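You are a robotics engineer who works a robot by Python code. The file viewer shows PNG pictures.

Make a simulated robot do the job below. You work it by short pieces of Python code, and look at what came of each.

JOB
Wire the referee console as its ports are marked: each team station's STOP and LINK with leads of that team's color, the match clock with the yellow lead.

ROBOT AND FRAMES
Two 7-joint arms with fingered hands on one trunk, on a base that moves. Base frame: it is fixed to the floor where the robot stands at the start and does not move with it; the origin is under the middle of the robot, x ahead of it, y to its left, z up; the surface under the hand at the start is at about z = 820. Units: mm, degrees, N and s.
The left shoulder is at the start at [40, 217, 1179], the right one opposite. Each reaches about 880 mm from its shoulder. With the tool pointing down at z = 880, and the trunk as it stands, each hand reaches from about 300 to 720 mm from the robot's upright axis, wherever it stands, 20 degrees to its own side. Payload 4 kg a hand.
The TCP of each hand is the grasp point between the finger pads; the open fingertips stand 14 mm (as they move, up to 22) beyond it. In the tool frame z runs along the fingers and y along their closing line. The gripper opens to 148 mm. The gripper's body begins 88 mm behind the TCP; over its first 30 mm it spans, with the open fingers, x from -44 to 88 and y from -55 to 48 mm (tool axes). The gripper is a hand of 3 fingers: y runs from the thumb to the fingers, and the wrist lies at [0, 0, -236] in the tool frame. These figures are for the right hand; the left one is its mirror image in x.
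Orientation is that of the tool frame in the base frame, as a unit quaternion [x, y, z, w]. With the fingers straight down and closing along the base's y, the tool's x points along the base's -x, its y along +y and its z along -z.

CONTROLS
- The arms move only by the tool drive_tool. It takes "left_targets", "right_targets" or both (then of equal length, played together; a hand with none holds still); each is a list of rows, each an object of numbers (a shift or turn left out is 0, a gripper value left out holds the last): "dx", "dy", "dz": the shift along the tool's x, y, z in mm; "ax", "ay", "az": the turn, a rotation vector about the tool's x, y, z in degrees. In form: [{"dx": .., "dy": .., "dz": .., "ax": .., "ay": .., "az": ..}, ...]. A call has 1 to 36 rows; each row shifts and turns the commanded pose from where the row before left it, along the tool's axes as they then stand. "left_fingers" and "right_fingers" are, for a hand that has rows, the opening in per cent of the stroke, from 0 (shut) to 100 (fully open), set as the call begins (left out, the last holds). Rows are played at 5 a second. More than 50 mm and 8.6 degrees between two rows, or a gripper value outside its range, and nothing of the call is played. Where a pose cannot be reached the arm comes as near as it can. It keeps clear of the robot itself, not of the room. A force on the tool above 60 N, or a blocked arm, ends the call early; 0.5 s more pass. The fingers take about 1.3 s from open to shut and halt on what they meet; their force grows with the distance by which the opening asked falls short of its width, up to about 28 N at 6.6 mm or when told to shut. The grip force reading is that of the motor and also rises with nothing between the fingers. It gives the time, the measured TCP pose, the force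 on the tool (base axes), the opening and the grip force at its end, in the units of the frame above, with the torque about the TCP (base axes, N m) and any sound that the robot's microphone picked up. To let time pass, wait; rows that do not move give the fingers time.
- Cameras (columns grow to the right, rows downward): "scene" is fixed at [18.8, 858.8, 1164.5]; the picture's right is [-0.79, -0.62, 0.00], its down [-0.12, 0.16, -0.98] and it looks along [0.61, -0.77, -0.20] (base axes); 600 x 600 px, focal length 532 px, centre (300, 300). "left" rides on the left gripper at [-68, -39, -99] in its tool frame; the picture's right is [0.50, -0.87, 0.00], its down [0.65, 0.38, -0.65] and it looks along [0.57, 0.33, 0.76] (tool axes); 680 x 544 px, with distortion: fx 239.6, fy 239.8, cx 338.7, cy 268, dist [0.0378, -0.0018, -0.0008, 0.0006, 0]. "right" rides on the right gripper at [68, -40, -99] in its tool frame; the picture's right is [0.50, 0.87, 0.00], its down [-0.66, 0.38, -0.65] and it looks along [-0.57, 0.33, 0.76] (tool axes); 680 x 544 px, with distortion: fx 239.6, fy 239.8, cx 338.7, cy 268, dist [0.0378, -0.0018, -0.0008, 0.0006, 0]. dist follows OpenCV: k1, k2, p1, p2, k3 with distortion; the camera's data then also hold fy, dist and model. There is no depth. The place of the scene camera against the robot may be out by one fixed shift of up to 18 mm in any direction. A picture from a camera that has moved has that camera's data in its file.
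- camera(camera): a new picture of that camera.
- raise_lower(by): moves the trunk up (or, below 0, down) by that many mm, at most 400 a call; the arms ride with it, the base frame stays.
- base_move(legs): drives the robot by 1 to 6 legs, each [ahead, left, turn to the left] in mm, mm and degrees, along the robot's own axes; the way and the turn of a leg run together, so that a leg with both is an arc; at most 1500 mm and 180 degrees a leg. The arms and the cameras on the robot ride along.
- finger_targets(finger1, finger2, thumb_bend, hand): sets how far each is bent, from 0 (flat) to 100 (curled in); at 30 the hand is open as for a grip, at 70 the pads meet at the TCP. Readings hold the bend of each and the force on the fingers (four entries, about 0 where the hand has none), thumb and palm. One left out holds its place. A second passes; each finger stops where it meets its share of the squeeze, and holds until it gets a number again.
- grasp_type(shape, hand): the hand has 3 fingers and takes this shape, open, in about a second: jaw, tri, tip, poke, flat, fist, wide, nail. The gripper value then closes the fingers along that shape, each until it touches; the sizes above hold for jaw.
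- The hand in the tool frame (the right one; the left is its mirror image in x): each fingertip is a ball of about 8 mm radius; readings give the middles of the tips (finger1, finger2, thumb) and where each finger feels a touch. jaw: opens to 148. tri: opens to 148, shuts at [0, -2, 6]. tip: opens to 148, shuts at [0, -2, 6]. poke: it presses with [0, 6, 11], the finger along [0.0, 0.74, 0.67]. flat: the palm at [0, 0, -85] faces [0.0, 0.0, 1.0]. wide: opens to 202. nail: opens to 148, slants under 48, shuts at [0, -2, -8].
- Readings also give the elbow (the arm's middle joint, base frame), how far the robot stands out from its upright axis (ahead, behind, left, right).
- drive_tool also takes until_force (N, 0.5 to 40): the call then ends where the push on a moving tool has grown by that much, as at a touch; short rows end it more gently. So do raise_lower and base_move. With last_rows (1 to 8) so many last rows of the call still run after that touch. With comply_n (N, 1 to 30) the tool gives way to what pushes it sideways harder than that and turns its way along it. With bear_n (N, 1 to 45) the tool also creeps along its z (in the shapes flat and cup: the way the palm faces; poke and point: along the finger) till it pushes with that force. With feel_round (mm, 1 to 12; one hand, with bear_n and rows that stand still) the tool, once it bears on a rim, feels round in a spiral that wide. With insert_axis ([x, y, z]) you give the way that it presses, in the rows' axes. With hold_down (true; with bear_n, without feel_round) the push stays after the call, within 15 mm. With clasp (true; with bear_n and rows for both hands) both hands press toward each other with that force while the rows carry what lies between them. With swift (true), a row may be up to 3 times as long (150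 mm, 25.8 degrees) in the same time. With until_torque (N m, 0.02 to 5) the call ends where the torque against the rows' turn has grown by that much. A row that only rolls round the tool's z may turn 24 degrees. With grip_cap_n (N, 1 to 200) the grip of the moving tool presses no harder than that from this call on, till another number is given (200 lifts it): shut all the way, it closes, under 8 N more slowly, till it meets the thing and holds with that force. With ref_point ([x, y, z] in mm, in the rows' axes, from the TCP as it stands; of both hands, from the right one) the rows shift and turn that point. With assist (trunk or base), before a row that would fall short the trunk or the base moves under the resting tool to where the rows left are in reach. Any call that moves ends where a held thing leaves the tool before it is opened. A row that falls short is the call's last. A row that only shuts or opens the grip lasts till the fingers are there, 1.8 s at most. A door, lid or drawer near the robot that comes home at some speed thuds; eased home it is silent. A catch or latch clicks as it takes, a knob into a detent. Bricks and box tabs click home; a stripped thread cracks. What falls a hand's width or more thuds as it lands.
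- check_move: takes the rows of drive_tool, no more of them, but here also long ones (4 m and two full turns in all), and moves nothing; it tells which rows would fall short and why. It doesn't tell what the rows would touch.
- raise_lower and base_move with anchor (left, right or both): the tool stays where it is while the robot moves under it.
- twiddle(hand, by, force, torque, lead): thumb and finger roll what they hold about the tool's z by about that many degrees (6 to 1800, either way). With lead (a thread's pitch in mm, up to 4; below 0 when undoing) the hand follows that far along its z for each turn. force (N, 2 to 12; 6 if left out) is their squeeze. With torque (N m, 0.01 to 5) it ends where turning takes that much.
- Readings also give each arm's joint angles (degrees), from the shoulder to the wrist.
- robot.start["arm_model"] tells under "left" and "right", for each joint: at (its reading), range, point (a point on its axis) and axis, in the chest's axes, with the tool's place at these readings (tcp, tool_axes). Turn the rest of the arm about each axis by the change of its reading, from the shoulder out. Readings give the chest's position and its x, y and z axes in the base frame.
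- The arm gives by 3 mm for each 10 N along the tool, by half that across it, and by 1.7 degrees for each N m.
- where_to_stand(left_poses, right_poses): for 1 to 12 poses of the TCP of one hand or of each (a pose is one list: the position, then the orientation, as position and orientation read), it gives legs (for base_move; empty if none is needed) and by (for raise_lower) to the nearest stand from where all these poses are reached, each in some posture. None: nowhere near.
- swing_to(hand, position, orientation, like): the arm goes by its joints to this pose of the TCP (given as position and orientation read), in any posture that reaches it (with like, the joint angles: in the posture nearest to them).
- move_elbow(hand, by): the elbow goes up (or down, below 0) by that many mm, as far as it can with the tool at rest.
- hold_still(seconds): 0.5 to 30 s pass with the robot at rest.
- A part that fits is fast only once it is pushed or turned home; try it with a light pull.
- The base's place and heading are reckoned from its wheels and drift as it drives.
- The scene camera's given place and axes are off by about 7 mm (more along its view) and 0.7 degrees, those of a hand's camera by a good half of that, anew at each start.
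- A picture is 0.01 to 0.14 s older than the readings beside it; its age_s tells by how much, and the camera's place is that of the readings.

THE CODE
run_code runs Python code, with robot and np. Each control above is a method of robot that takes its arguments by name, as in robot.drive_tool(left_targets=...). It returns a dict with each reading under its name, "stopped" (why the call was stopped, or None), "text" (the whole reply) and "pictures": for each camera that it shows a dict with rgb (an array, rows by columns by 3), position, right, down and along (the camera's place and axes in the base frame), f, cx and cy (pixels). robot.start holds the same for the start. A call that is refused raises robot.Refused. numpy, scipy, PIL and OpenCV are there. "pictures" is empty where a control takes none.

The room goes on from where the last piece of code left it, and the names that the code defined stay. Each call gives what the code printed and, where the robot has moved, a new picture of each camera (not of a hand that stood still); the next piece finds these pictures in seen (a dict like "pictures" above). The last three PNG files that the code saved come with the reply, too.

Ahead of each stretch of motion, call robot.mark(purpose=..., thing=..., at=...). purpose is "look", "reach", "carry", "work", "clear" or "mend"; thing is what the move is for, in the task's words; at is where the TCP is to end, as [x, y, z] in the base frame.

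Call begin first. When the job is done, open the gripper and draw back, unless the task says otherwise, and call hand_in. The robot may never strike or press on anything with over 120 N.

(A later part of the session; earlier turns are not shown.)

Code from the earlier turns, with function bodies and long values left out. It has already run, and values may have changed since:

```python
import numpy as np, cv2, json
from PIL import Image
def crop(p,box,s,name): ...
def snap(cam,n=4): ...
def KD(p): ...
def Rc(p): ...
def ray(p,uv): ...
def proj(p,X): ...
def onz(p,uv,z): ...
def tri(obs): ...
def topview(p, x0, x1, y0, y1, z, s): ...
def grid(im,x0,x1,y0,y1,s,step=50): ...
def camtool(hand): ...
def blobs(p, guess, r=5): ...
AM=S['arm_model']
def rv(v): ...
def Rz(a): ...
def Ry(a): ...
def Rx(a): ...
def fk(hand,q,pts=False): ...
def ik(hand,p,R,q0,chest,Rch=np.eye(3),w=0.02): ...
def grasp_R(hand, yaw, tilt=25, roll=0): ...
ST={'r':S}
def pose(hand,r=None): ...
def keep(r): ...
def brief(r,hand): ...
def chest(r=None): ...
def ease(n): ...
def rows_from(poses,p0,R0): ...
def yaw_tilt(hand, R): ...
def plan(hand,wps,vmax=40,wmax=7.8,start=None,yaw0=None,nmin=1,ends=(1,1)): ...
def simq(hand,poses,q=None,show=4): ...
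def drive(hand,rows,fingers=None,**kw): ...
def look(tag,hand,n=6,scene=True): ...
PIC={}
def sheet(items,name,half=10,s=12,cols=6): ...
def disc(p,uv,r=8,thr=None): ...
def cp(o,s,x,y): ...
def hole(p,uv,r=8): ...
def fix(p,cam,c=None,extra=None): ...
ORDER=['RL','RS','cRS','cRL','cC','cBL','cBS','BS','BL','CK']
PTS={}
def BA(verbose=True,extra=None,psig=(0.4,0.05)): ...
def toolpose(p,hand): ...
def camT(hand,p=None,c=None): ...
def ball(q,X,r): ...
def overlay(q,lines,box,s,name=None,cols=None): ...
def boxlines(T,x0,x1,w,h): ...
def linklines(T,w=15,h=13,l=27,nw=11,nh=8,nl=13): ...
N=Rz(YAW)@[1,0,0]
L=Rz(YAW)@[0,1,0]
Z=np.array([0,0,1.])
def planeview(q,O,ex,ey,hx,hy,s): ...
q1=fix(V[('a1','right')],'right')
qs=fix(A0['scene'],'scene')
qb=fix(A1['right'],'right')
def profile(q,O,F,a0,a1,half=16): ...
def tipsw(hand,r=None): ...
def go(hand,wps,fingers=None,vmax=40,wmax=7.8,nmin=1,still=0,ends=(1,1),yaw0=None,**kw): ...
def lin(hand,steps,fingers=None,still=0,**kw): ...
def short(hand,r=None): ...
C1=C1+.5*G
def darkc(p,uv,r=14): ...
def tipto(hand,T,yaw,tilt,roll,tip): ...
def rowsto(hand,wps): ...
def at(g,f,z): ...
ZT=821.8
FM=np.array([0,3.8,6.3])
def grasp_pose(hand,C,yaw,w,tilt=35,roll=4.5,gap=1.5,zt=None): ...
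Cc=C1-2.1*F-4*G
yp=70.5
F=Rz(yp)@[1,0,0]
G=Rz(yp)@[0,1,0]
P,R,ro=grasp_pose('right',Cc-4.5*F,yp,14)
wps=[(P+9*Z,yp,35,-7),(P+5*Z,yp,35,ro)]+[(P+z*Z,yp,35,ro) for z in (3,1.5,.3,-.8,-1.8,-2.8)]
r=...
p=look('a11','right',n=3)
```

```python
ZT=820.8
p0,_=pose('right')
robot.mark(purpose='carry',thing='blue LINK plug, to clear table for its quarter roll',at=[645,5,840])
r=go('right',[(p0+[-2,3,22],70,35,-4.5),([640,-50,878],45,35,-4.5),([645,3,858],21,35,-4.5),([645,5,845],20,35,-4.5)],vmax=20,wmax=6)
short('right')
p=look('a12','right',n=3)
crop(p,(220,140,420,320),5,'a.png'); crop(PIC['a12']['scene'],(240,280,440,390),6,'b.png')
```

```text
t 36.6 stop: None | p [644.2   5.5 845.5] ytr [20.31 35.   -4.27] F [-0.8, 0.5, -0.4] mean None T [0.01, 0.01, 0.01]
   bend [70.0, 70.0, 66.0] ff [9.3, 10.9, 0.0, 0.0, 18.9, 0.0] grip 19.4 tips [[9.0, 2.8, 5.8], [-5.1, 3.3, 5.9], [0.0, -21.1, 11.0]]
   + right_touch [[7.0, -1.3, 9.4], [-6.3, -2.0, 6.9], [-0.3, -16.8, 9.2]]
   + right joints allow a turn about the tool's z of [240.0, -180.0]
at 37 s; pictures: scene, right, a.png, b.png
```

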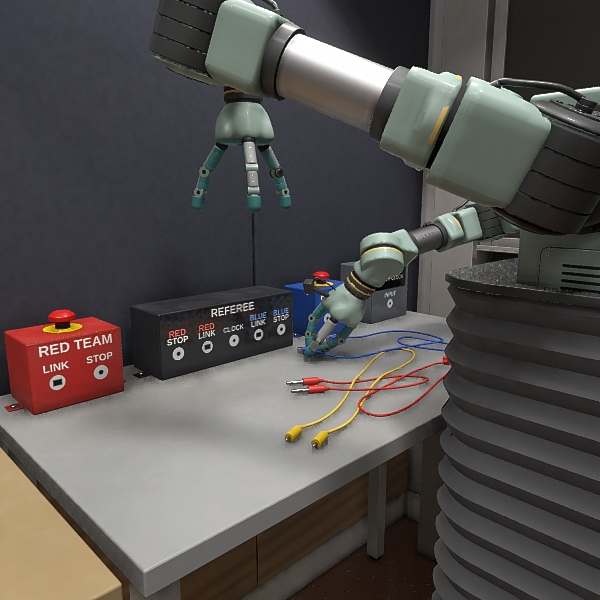

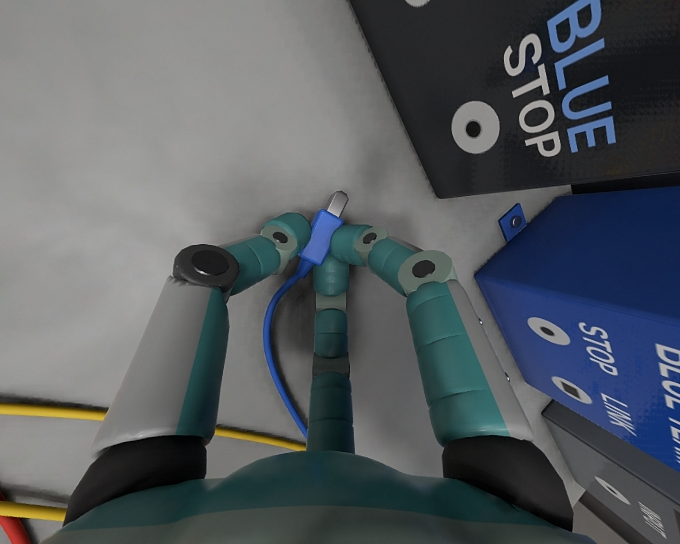

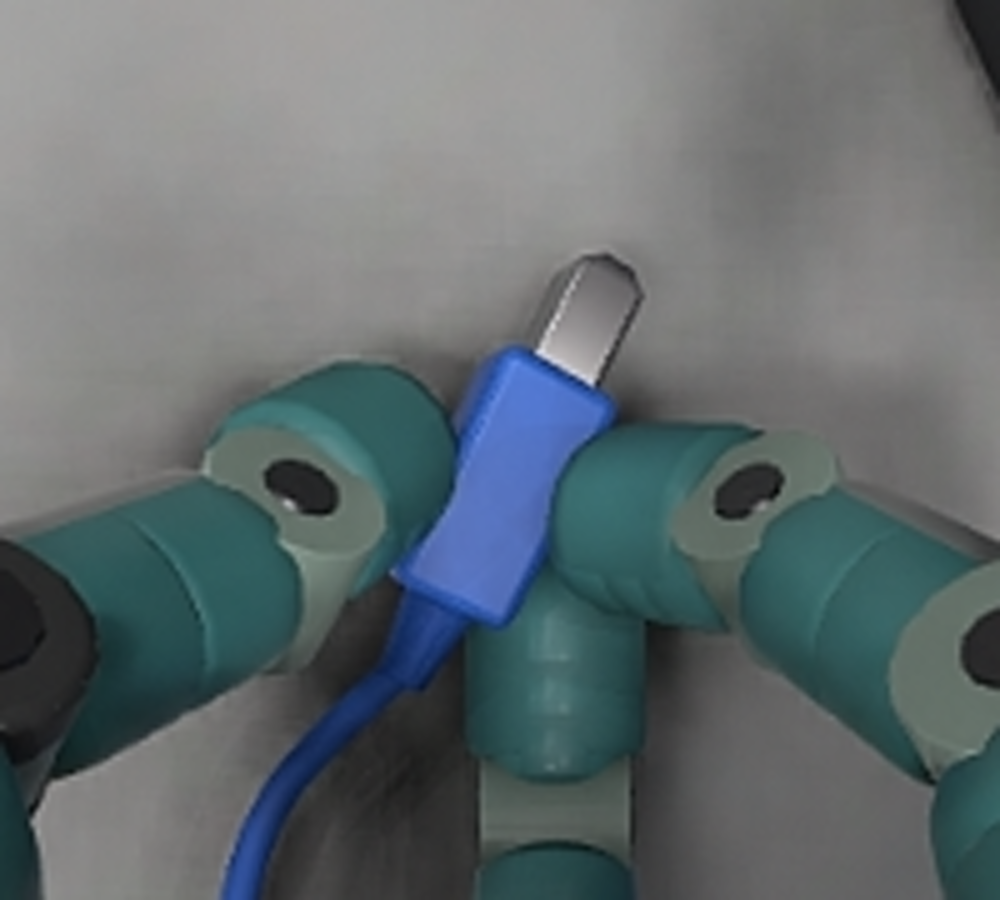

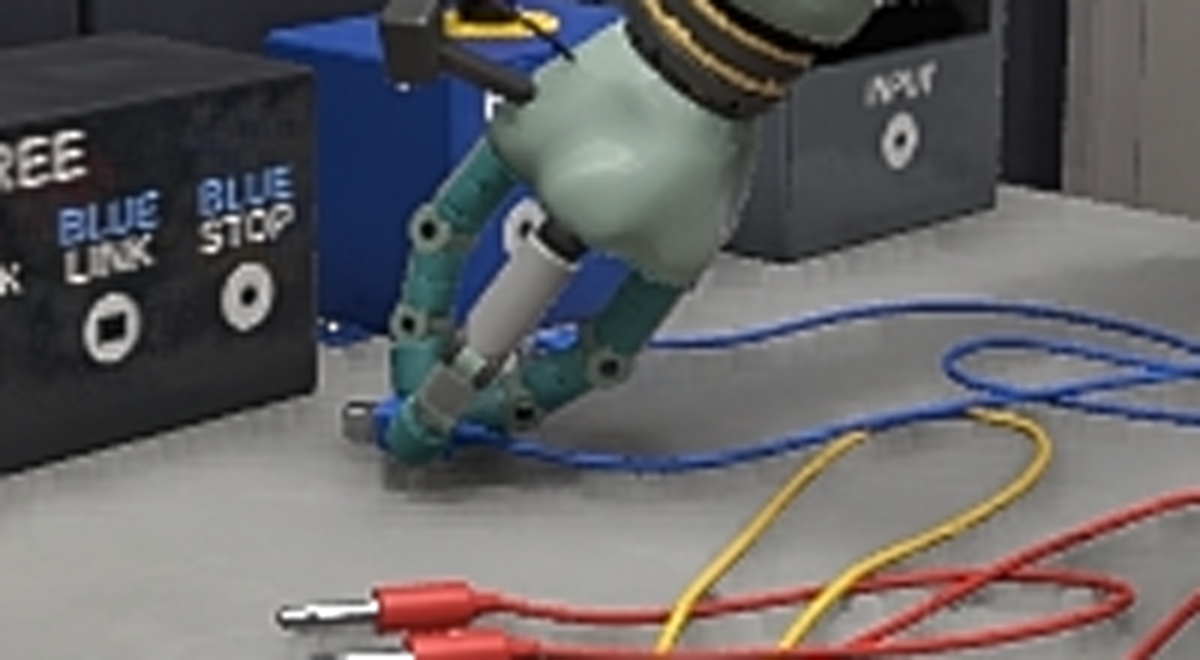

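```python
r=lin('right',[-2*Z,-1.5*Z,-1*Z,-1*Z,-1*Z],until_force=2.); short('right')
r=keep(robot.finger_targets(thumb_bend=52,hand='right')); short('right'); print(tipsw('right'))
p=look('a13','right',n=3)
q=fix(p,'right'); yp=17.; F=Rz(yp)@[1,0,0]; G=Rz(yp)@[0,1,0]
O=toolpose(p,'right')[0]+9*G+8*F; O[2]=ZT+7.3; print(O)
Image.fromarray(planeview(q,O,-G,-F,35,40,12)).save('a.png'); crop(PIC['a13']['scene'],(270,310,350,370),12,'b.png')
```

```text
t 38.4 stop: stopped in row 5 (right hand): the force on the tool changed by as much as was asked; the commanded pose now lies on the row's line, as far along as the tool got | p [645.2   4.5 839.5] ytr [20.19 34.87 -4.21] F [0.5, -0.9, 1.4] mean None T [0.03, 0.01, 0.03]
   bend [70.0, 70.0, 66.0] ff [9.7, 11.5, 0.1, 0.0, 18.8, 0.0] grip 20.2 tips [[9.0, 2.8, 5.8], [-5.1, 3.3, 5.9], [0.0, -21.1, 11.0]]
   + right_touch [[7.4, -1.5, 10.6], [-6.0, -2.0, 7.4], [-0.2, -17.1, 8.9]]
   + right joints allow a turn about the tool's z of [230.0, -180.0]
   + stopped in row 5 (right hand) the force on the tool changed by as much as was asked; the commanded pose now lies on the row's line, as far along as the tool got
t 39.5 stop: None | p [645.2   4.5 839.6] ytr [20.3  35.11 -4.29] F [0.1, 1.1, -0.3] mean [-0.08, 0.18, 0.12] T [0.02, 0.0, 0.01]
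   bend [70.0, 69.0, 52.0] ff [0.0, 0.1, 0.1, 0.1, 0.0, 0.0] grip 0.1 tips [[7.2, 4.6, 6.0], [-7.7, 3.9, 5.5], [0.0, -42.5, 6.5]]
[[655.57   3.38 839.18]
 [643.84  -0.86 830.99]
 [634.14  45.17 831.12]]
[649.53  16.05 828.1 ]
at 40 s; pictures: scene, right, a.png, b.png
```

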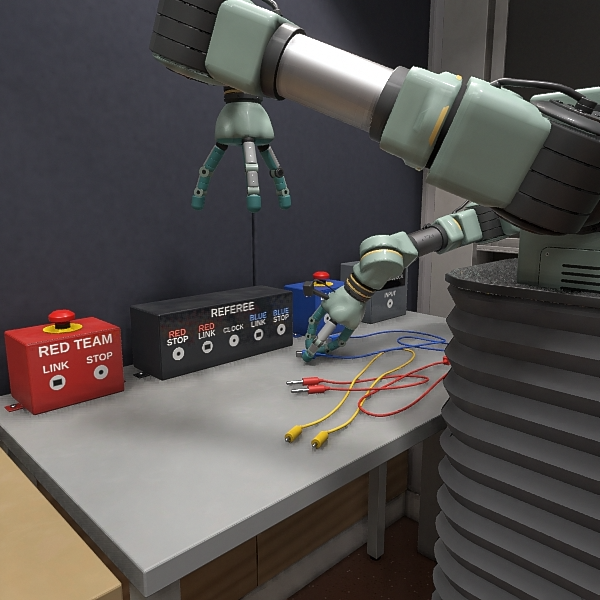

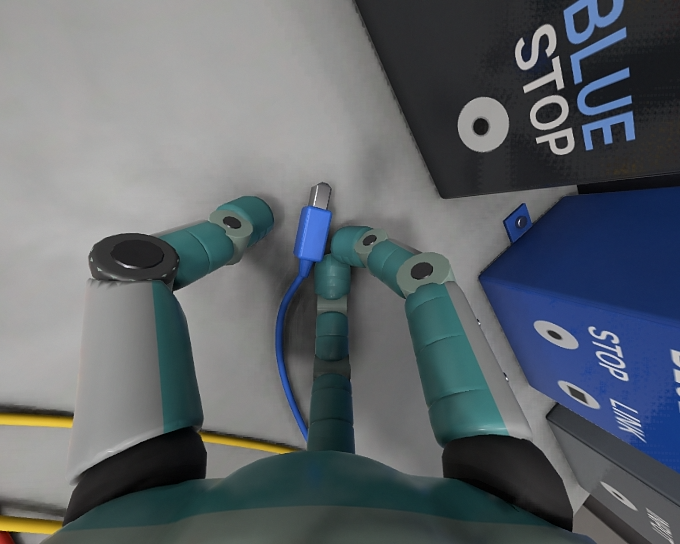

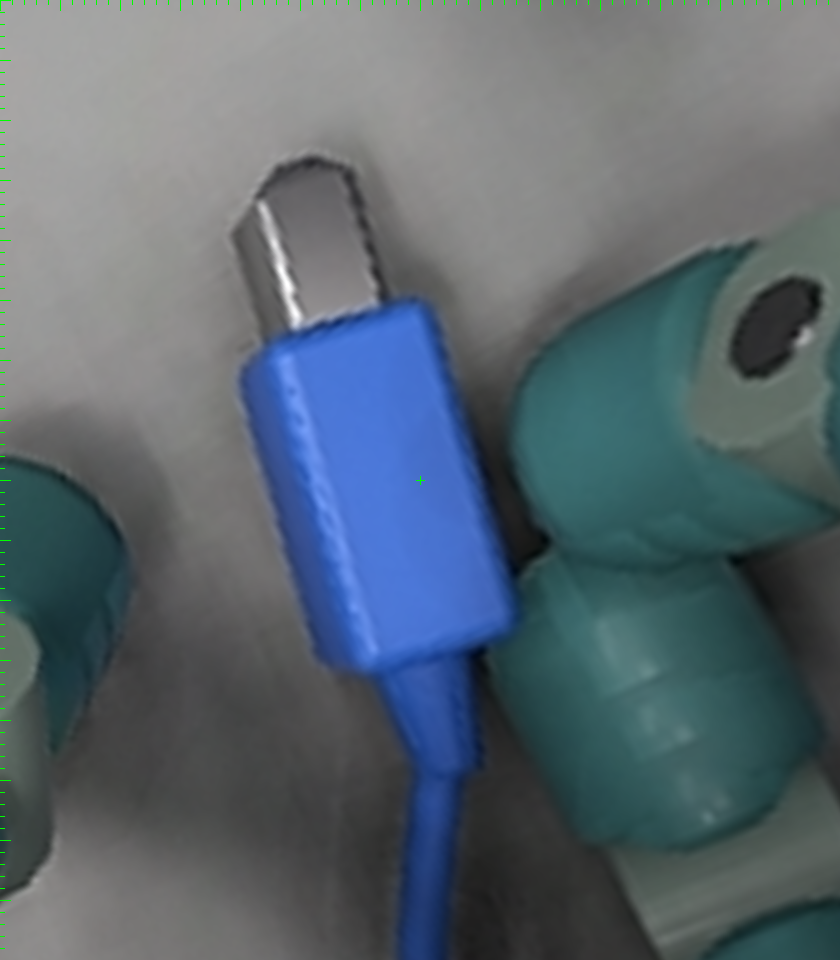

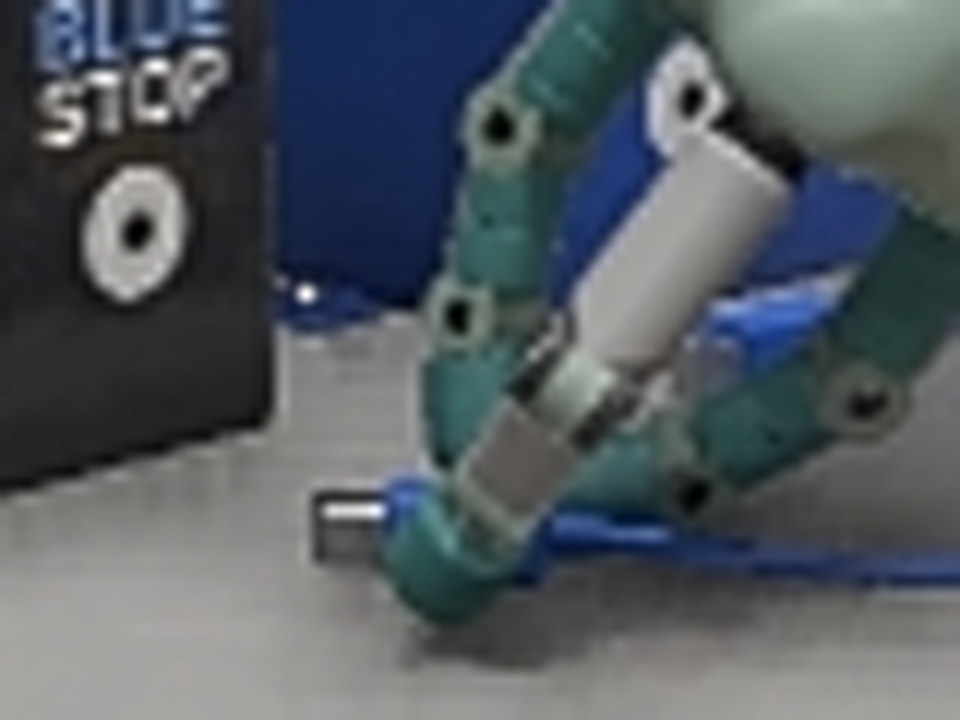

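```python
Cc=O+3.5*G-1*F; yp=32.; F=Rz(yp)@[1,0,0]; G=Rz(yp)@[0,1,0]
TH=np.array([0,-42.3,6.2])
def sw(x,h,f=-2.):
    X_=Cc+(-7-x)*G+f*F; X_[2]=ZT+h; return X_
robot.mark(purpose='work',thing='blue LINK plug: roll it a quarter turn to match the port',at=[float(a) for a in tipto('right',sw(2,24.5),yp,35,-4.5,TH)[0]])
wps=[tipto('right',sw(-33,12,-3),26,35,-4.5,TH),tipto('right',sw(-27,12.5),31,35,-4.5,TH)]+[tipto('right',sw(x,h),yp,35,-4.5,TH) for x,h in [(-23,12.7),(-20.7,13.3),(-18.8,15.3),(-16.5,17.6),(-14,19.6),(-11.3,21.2),(-8.3,22.5),(-5,23.4),(-1.5,24),(2,24.5)]]
r=drive('right',rowsto('right',wps)); short('right'); print(tipsw('right'))
p=look('a14','right',n=3); q=fix(p,'right')
Image.fromarray(planeview(q,Cc,-G,-F,35,40,12)).save('a.png'); crop(PIC['a14']['scene'],(270,310,350,370),12,'b.png')
```

```text
t 42.6 stop: None | p [671.2 -26.6 854.3] ytr [31.68 34.79 -4.68] F [-0.5, 0.2, 0.2] mean None T [0.04, 0.02, -0.01]
   bend [70.0, 69.0, 52.0] ff [0.1, 0.0, 0.0, 0.1, 0.1, 0.0] grip 0.1 tips [[7.2, 4.6, 6.0], [-7.7, 3.9, 5.5], [0.0, -42.5, 6.5]]
   + right joints allow a turn about the tool's z of [280.0, -160.0]
[[681.59 -25.66 853.86]
 [670.91 -32.2  845.74]
 [652.34  11.02 845.51]]
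at 43 s; pictures: scene, right, a.png, b.png
```

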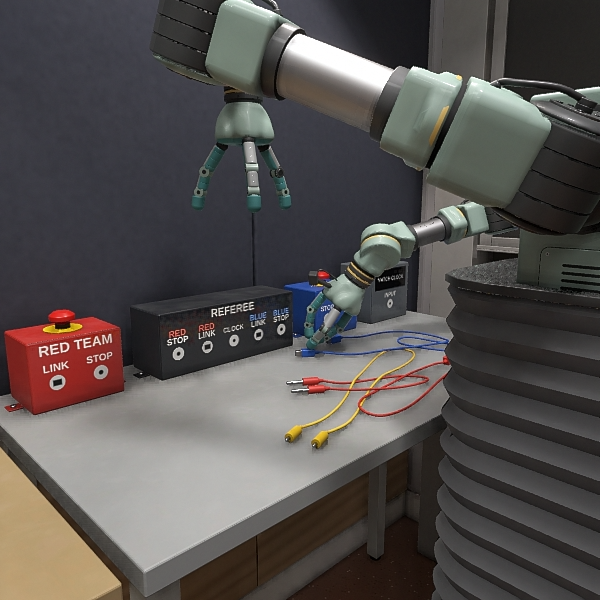

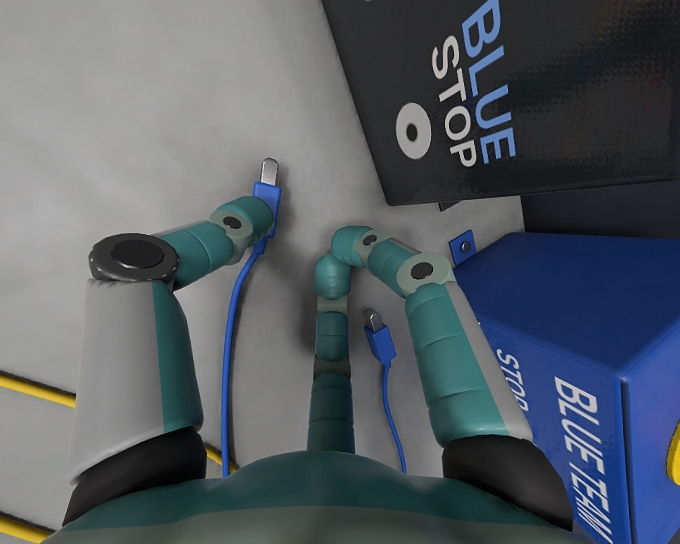

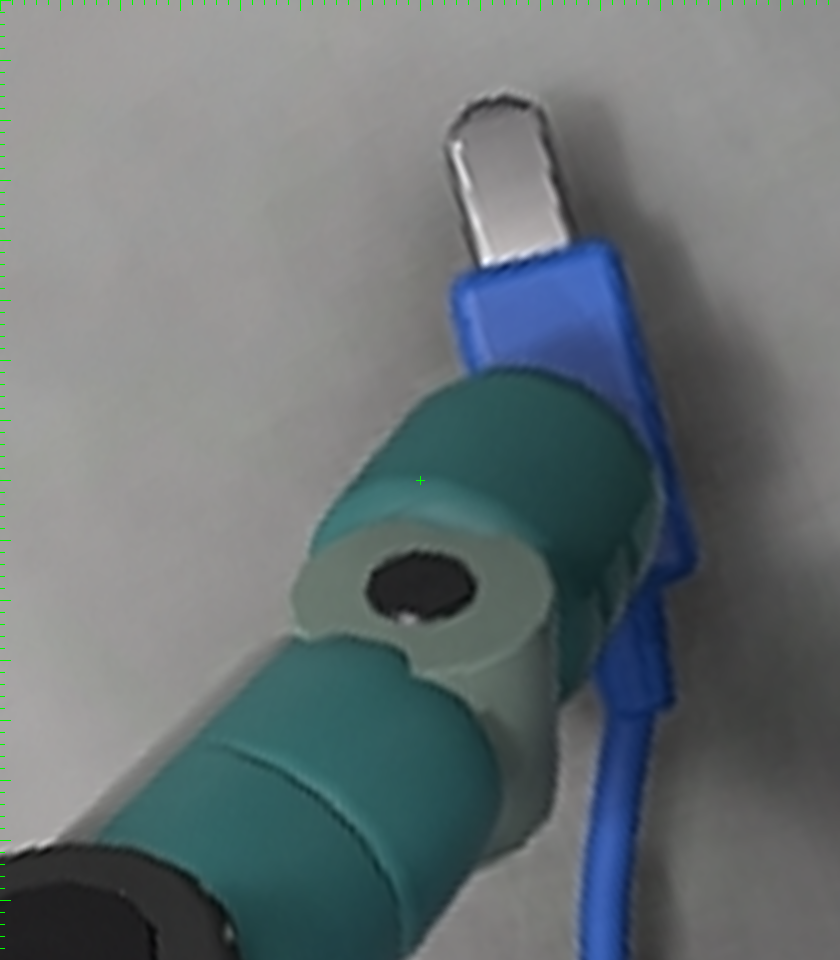

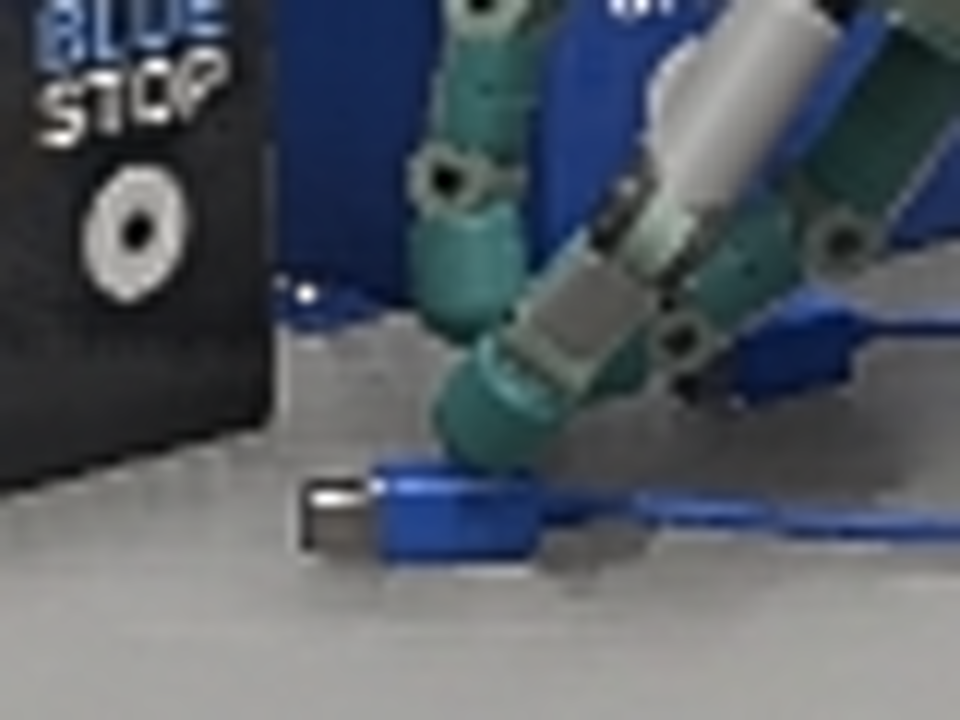

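```python
q=fix(PIC['a14']['right'],'right')
Image.fromarray(grid(topview(q,520,780,-260,100,828,4),520,780,-260,100,4,20)).save('a.png')
C1=Cc-(570-420)/12*G+(480-432)/12*F; print(C1)
c,Rch=chest()
for tilt in (-15,0,10):
    for yaw in (46,):
        q_,e=ik('left',C1+[0,0,8],grasp_R('left',yaw,tilt),np.array(ST['r']['left_joint angles']),c,Rch); print('left pick',tilt,q_.round(),e)
# hand-over poses
for H,yaw in (([520,20,960],-8),([540,-20,960],-8),([520,20,960],15)):
    H=np.array(H,float)
    for A_,B_ in(('left','right'),('right','left')):
        sA=-1 if A_=='left' else 1
        qa,ea=ik(A_,H,grasp_R(A_,yaw,-10,sA*45),np.array(ST['r'][A_+'_joint angles']),c,Rch)
        qb_,eb=ik(B_,H,grasp_R(B_,yaw,35,-sA*45),np.array(ST['r'][B_+'_joint angles']),c,Rch)
        print(H,yaw,'giver',A_,qa.round(),round(ea,1),'taker',qb_.round(),round(eb,1))
```

```text
[657.57  10.62 828.1 ]
left pick -15 [  79.   -6.  -90.   28. -111.   98.  -34.] 0.02333752791097555
left pick 0 [  80.   -5.  -92.   43. -126.   98.  -18.] 0.009972253017200321
left pick 10 [  80.   -7.  -95.   47. -135.  101.  -11.] 0.01011949343198611
[520.  20. 960.] -8 giver left [ 70.  28. -70.  97. -99.  79. -55.] 0.0 taker [  55.   42.  -66.  136. -164.   76.   -9.] 5.4
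[520.  20. 960.] -8 giver right [ 74.  39. -76.  99. -88.  76. -64.] 0.0 taker [  75.   32.  -86.  130. -164.   72.    9.] 25.1
[540. -20. 960.] -8 giver left [  71.   21.  -70.   88. -100.   80.  -58.] 0.0 taker [  59.   49.  -69.  132. -157.   65.   -8.] 0.0
[540. -20. 960.] -8 giver right [ 75.  40. -76.  92. -86.  82. -74.] 0.0 taker [  82.   25.  -94.  122. -164.   67.   18.] 20.7
[520.  20. 960.] 15 giver left [  61.   29.  -60.  113. -126.   78.  -20.] 0.0 taker [  68.   49.  -79.  124. -123.   45.  -34.] 0.0
[520.  20. 960.] 15 giver right [ 78.  29. -79.  81. -87.  99. -99.] 0.0 taker [ 126.  -10. -137.  129. -164.   72.   96.] 39.2
at 43 s; pictures: a.png
```

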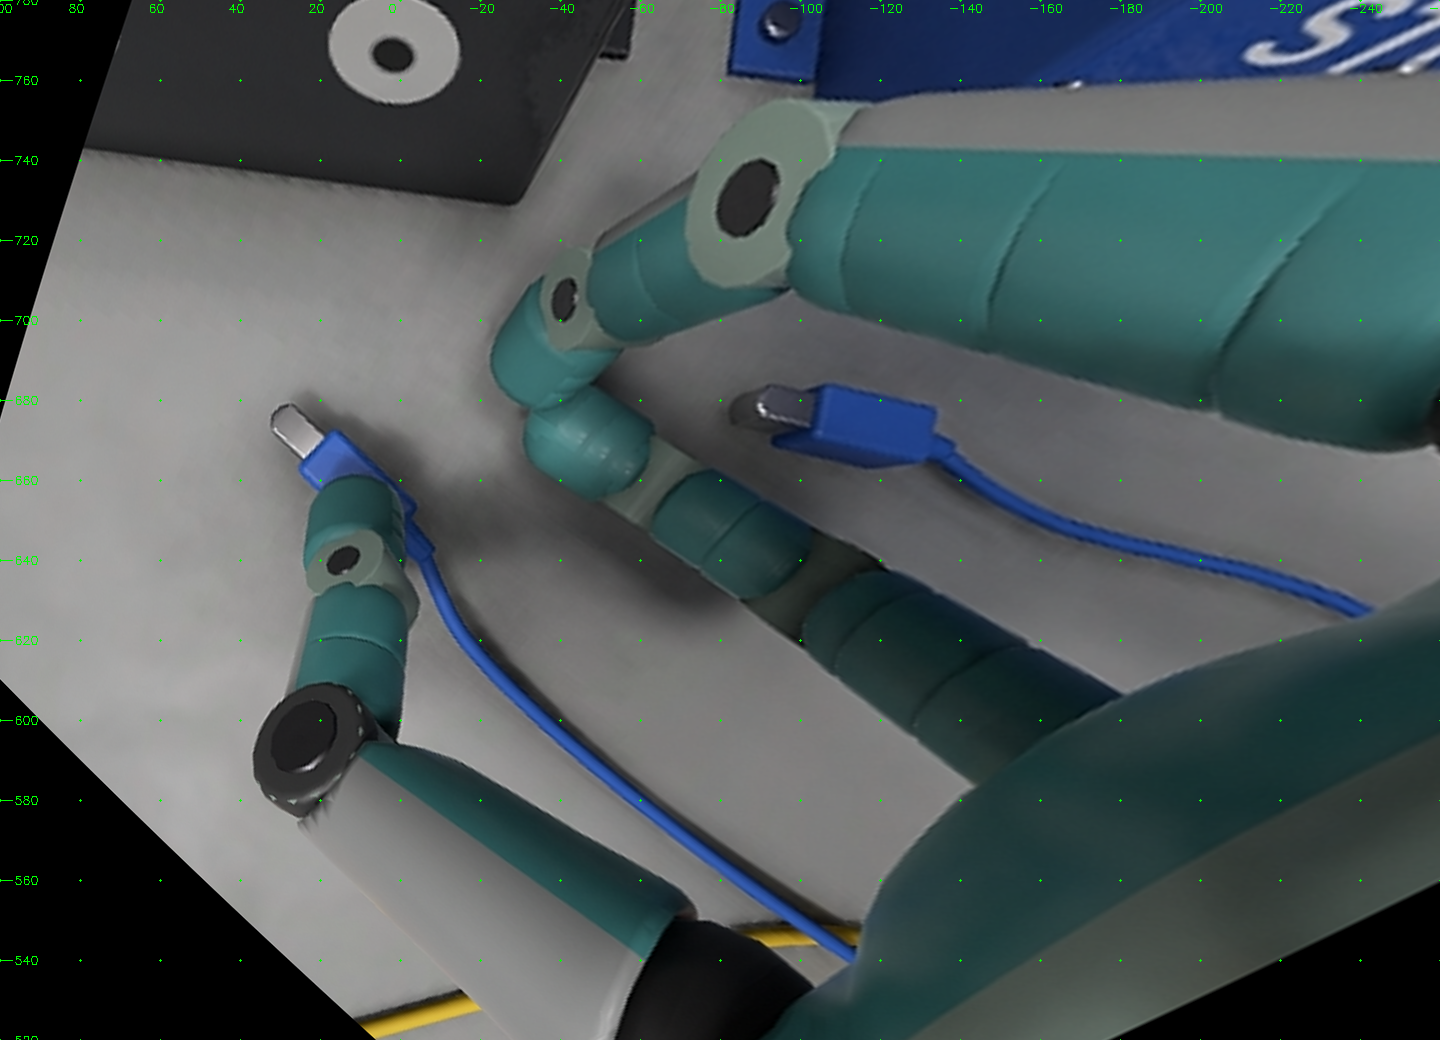

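```python
U0=np.mean([PTS[k]@N for k in ORDER[:9]]); print('face u',U0,[round(PTS[k]@L,1) for k in ORDER])
def onface(q,uv,u=None):
    o,d=ray(q,uv); X_=o+d*((U0 if u is None else u)-o@N)/(d@N); return X_
for nm,uv in dict(cTFR=cp((170,190),8,1006,902),cBFR=cp((170,190),8,1052,615),bTFL=cp((170,190),8,757,782),bTFR=cp((170,190),8,155,573)).items():
    X_=onface(qb,uv); print(nm,X_@L,X_[2])
for nm,uv in dict(cTFL=cp((0,260),4,640,222),rTFR=cp((0,260),4,482,272),rTFL=cp((0,260),4,105,340),kTFL=cp((260,240),4,447,110),kTFR=cp((260,240),4,594,88)).items():
    X_=onface(qs,uv); print(nm,X_@L,X_[2])
print('button',tri([(qs,cp((260,240),4,245,130)),(q1,cp((360,0),5,1195,920))])[0]@np.array([N,L,Z]).T)
FT={8:[(8,6),(24,-10.5),(40,-40)],21:[(21,9),(31,-13),(52,-41)],23:[(23,6.4),(33.4,-15.6),(54.8,-42.3)],33.6:[(33.6,5.8),(42.8,-16.3),(61.2,-45)],82:[(82,6),(78.3,-18),(68,-49.5)]}
def fpts(r):
    ks=sorted(FT); A_=np.array([FT[k] for k in ks],float).reshape(len(ks),-1)
    return np.array([np.interp(r,ks,A_[:,i]) for i in range(6)]).reshape(3,2)
def handmodel(hand,rt,rf=8):
    out=[];lab=[]
    for nm,e,r in(('f+',np.array([.866,.5,0]),rf),('f-',np.array([-.866,.5,0]),rf),('th',np.array([0,-1.,0]),rt)):
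        P_=[a*e+[0,0,b] for a,b in list(fpts(r))+[(38,-92)]]
        for i,(r0,r1) in enumerate(((6.8,8),(8.5,8.5),(9.5,9.5))):
            for t in np.linspace(0,1,7): out.append(np.r_[P_[i]*(1-t)+P_[i+1]*t,r0*(1-t)+r1*t]); lab.append(nm+str(i))
        a=P_[0]-P_[1]; a/=np.linalg.norm(a); l=np.cross(e,[0,0,1]); b=np.cross(l,a); b*=np.sign(b@e)
        for s in(-4,0,4): out.append(np.r_[P_[0]+7.2*a+5.5*b+s*l,.8]); lab.append(nm+'nail')
    for x in np.linspace(-36,36,7):
        for y in np.linspace(-40,40,7):
            for z in(-93,-110,-128): out.append([x,y,z,8]); lab.append('palm')
    for z in np.arange(-140,-240,-15): out.append([0,0,z,35 if z>-190 else 50]); lab.append('wrist')
    s=1 if hand=='right' else -1
    for x in(58,68,80):
        for y in(-47,-33):
            for z in(-96,-110,-125): out.append([s*x,y,z,8]); lab.append('cam')
    return np.array(out,float),np.array(lab)
def place(m,p,R): return np.c_[m[0][:,:3]@R.T+p,m[0][:,3]],m[1]
def clear2(a,b,n=2):
    D=np.linalg.norm(a[0][:,None,:3]-b[0][None,:,:3],axis=2)-a[0][:,None,3]-b[0][None,:,3]
    res={}
    for i,j in zip(*np.unravel_index(np.argsort(D,axis=None)[:300],D.shape)): res.setdefault((str(a[1][i]),str(b[1][j])),round(float(D[i,j]),1))
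    return list(res.items())[:n]
def inplug(hand,s,tilt,roll,h,back=False,w=14):
    """hand pose in the plug's frame (x forward, origin at the body's front); pinch middle s behind, h above the axis; the whole hand rolled by roll"""
    R=grasp_R(hand,180 if back else 0,tilt); sg=(-1 if hand=='right' else 1)*(-1 if back else 1)
    M=np.array([-s,sg*(w/2+5.4),h]); return Rx(roll)@(M-R@FM),Rx(roll)@R
for back in(False,True):
  for tA in(-15,0,15):
    for tB,sB in((35,18.5),(45,19.5)):
        a=place(handmodel('right',21),*inplug('right',10.5,tA,90,4.5,back)); pB,RB=inplug('left',sB,tB,0,0)
        b=place(handmodel('left',21),pB,RB)
        ap=[clear2(a,place(handmodel('left',30),pB+[0,2.5,0]-d*RB[:,2],RB),1)[0] for d in(0,10,20,35)]
        print('back' if back else 'fwd',tA,tB,clear2(a,b),'| way in',ap)
```

```text
face u 727.7025702973689 [np.float64(574.6), np.float64(504.9), np.float64(358.2), np.float64(294.3), np.float64(230.3), np.float64(166.4), np.float64(102.4), np.float64(-44.3), np.float64(-114.5), np.float64(-289.5)]
cTFR 68.32120765690631 947.3335034217325
cBFR 67.06249288032168 825.5836372948106
bTFL -4.758123931192275 936.3889596667107
bTFR -151.7411972188207 937.3231245476748
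cTFL 391.77885237702054 943.672648712675
rTFR 466.1738763853633 934.2815943373276
rTFL 613.9449748378062 934.8608661593737
kTFL -207.29896878051377 970.7600919294067
kTFR -368.6080923265114 970.195965620604
button [781.99 -78.45 965.85]
fwd -15 35 [(('f-0', 'thnail'), -1.7), (('f-0', 'th0'), -1.7)] | way in [(('f-0', 'thnail'), 1.7), (('thnail', 'f-0'), 2.2), (('thnail', 'f-nail'), 4.0), (('thnail', 'f-nail'), 14.6)]
fwd -15 45 [(('f-0', 'th0'), -1.5), (('f-0', 'thnail'), -0.8)] | way in [(('f-0', 'thnail'), 2.3), (('thnail', 'f-0'), 3.2), (('thnail', 'f-nail'), 5.5), (('thnail', 'f-nail'), 17.2)]
fwd 0 35 [(('f-0', 'th0'), -0.8), (('f-0', 'thnail'), 0.7)] | way in [(('thnail', 'f-0'), 3.3), (('thnail', 'f-0'), 1.7), (('thnail', 'f-nail'), 4.1), (('th1', 'thnail'), 10.9)]
fwd 0 45 [(('f-0', 'th0'), -0.7), (('thnail', 'f-0'), 0.6)] | way in [(('thnail', 'f-0'), 3.0), (('thnail', 'f-0'), 3.6), (('thnail', 'f-nail'), 6.8), (('th1', 'thnail'), 15.8)]
fwd 15 35 [(('th1', 'th1'), -1.4), (('th1', 'th0'), -0.9)] | way in [(('th1', 'th0'), -0.6), (('th1', 'th0'), -0.3), (('th1', 'th0'), 1.0), (('th1', 'thnail'), 5.9)]
fwd 15 45 [(('f-0', 'th0'), 0.5), (('thnail', 'f-0'), 0.9)] | way in [(('th1', 'th0'), 2.8), (('th1', 'th0'), 3.4), (('th1', 'th0'), 5.2), (('th1', 'thnail'), 10.7)]
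back -15 35 [(('f+1', 'th1'), -7.9), (('f+1', 'th0'), -6.4)] | way in [(('f+1', 'th1'), -5.6), (('f+1', 'th1'), -9.4), (('f+1', 'th0'), -10.8), (('f+1', 'th0'), -8.3)]
back -15 45 [(('f+2', 'th2'), -12.5), (('f+1', 'th1'), -11.8)] | way in [(('f+2', 'th2'), -11.2), (('f+1', 'th1'), -13.7), (('f+1', 'th0'), -14.8), (('f+1', 'th0'), -9.7)]
back 0 35 [(('f+1', 'th1'), -15.0), (('f+0', 'th1'), -11.7)] | way in [(('f+1', 'th1'), -14.7), (('f+1', 'th0'), -14.2), (('f+1', 'th0'), -13.9), (('f+1', 'thnail'), -6.6)]
back 0 45 [(('f+1', 'th1'), -11.8), (('f+0', 'th1'), -9.2)] | way in [(('f+1', 'th1'), -12.6), (('f+1', 'th0'), -10.5), (('f+1', 'th0'), -9.1), (('f+1', 'thnail'), -5.1)]
back 15 35 [(('f+1', 'th1'), -10.9), (('f+0', 'th1'), -10.4)] | way in [(('f+1', 'th1'), -10.9), (('f+1', 'th0'), -9.9), (('f+0', 'th0'), -7.4), (('f+1', 'thnail'), -1.9)]
back 15 45 [(('f+1', 'th1'), -6.5), (('f+0', 'th1'), -6.2)] | way in [(('f+1', 'th1'), -6.5), (('f+1', 'th0'), -5.6), (('f+0', 'th0'), -3.5), (('f+1', 'thnail'), 1.2)]
at 43 s; pictures: none, as the robot has not moved
```

```python
def pinch_pose(hand,C,yaw,w,tilt,roll,gap=1.,lift=.7):
    """C: point on the plug's axis under the pinch; roll>0 leans toward the thumb. Height: nails just clear of the table"""
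    sg=-1 if hand=='right' else 1
    R=grasp_R(hand,yaw,tilt,sg*roll)
    sx=1 if hand=='right' else -1
    nails=np.array([[-4.4*sx,-23.5,18.3],[4.4*sx,-23.5,18.3],[-8.5*sx,-.8,15.2],[-12.5*sx,6,14.],[8.5*sx,-.8,15.2]])
    M=np.array([C[0],C[1],0])+Rz(yaw)@[0,sg*(w/2+6.7+gap),0]
    P=M-R@FM; P[2]=ZT-(nails@R.T)[:,2].min()+lift
    return P,R,sg*roll
def plugview(tag,hand,O,yaw,name='a.png',hx=35,hy=40,s=12):
    q=fix(PIC[tag][hand],hand); im=planeview(q,O,-(Rz(yaw)@[0,1,0]),-(Rz(yaw)@[1,0,0]),hx,hy,s)
    if name: Image.fromarray(im).save(name)
    return im
yp=47.; F=Rz(yp)@[1,0,0]; G=Rz(yp)@[0,1,0]
P,R,ro=pinch_pose('right',C1+4*F,yp,14,15,-3); print(P,ro)
robot.mark(purpose='reach',thing='blue LINK lead, first plug',at=[float(a) for a in P])
r=go('right',[(P+[4,-8,20],42,22,0),(P+[.5,-.5,10],yp,15,ro),(P,yp,15,ro)],vmax=7,wmax=4,still=1); short('right')
p=look('b1','right',n=3); plugview('b1','right',C1,yp); print(tipsw('right'),((tipsw('right')-C1)@np.array([F,G,Z]).T))
```

```text
[667.39   4.7  839.06] 3
t 45.2 stop: None | p [666.1   3.6 839.4] ytr [47.2  14.93  2.9 ] F [0.3, 0.2, 0.1] mean None T [0.01, -0.02, 0.02]
   bend [70.0, 69.0, 52.0] ff [0.0, 0.0, 0.1, 0.0, 0.0, 0.1] grip 0.1 tips [[7.2, 4.6, 6.0], [-7.7, 3.9, 5.5], [0.0, -42.5, 6.5]]
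   + right joints allow a turn about the tool's z of [310.0, -60.0]
[[675.1    6.85 835.23]
 [664.59  -3.22 831.91]
 [635.86  33.88 835.28]] [[  9.2  -15.39   7.13]
 [ -5.33 -14.58   3.81]
 [  2.2   31.74   7.18]]
at 45 s; pictures: scene, right, a.png
```

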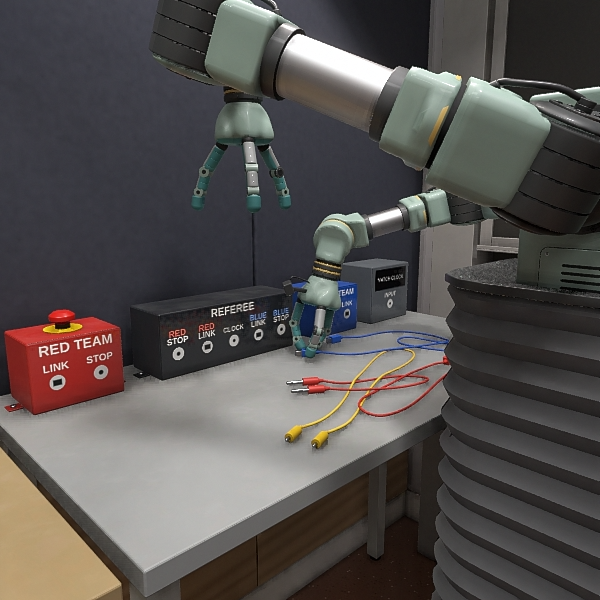

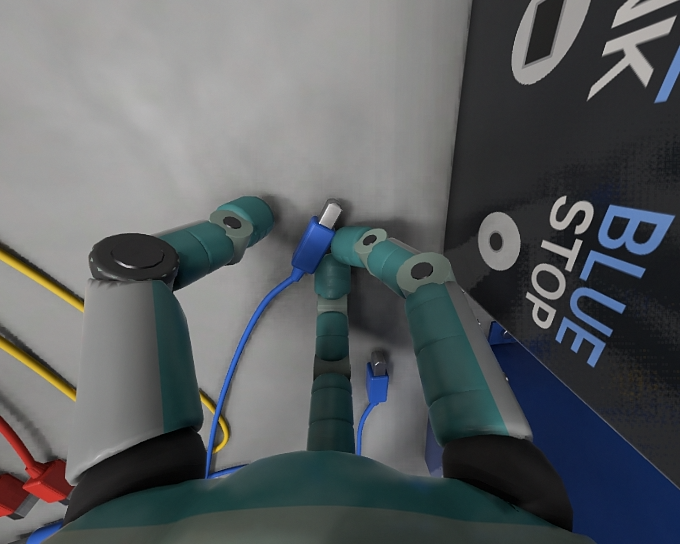

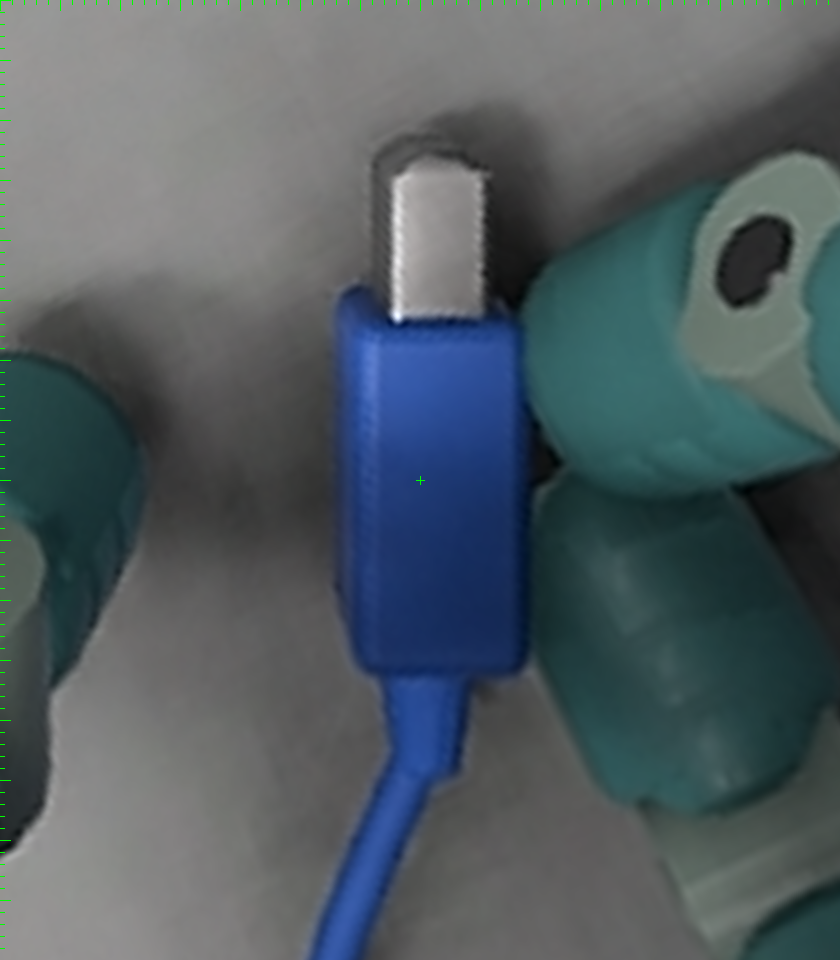

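```python
r=lin('right',[1.8*F-.7*Z])
r=keep(robot.finger_targets(thumb_bend=76,hand='right')); short('right')
p=look('b2','right',n=4); plugview('b2','right',C1,yp); print(((tipsw('right')-C1)@np.array([F,G,Z]).T))
crop(PIC['b2']['scene'],(270,310,350,370),12,'b.png')
c,Rch=chest()
def margin(hand,q):
    lo,hi=np.array(AM[hand]['range']).T; return np.minimum(q-lo,hi-q).min()
for u in(560,590):
  for v in(130,170,210):
    for yaw in(-20,-8,10):
      for rB in(-45,-30):
        H=u*N+v*L+915*Z
        qa,ea=ik('right',H,grasp_R('right',yaw,15,90+rB),np.array(ST['r']['right_joint angles']),c,Rch)
        qb_,eb=ik('left',H,grasp_R('left',yaw,45,rB),np.array([80,30,-90,80,-135,75,-60.]),c,Rch)
        m=min(margin('right',qa),margin('left',qb_))
        if m>8 and max(ea,eb)<1: print(u,v,yaw,rB,qa.round(),qb_.round(),round(m))
```

```text
t 47.1 stop: None | p [666.9   6.  840. ] ytr [47.11 14.98  3.02] F [0.1, -0.6, 2.1] mean [-0.35, 0.34, 1.04] T [-0.04, 0.03, -0.04]
   bend [68.0, 68.0, 68.0] ff [12.5, 13.2, 0.1, 0.1, 25.0, 0.1] grip 25.1 tips [[7.4, 8.7, 7.1], [-7.2, 8.9, 8.0], [0.3, -14.4, 8.8]]
   + right_touch [[6.8, 4.1, 7.3], [-5.6, 5.1, 6.7], [0.1, -10.0, 8.1]]
[[ 11.98 -18.39   6.5 ]
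 [ -1.89 -18.37   1.86]
 [  5.52   4.85   4.25]]
590 170 -20 -45 [  56.   24.  -62.  107. -149.   74.  -22.] [  46.   40.  -60.  118. -156.   54.  -25.] 8
590 210 -20 -45 [  56.   18.  -63.  104. -153.   76.  -20.] [  46.   47.  -60.  118. -149.   48.  -26.] 11
at 47 s; pictures: scene, right, a.png, b.png
```

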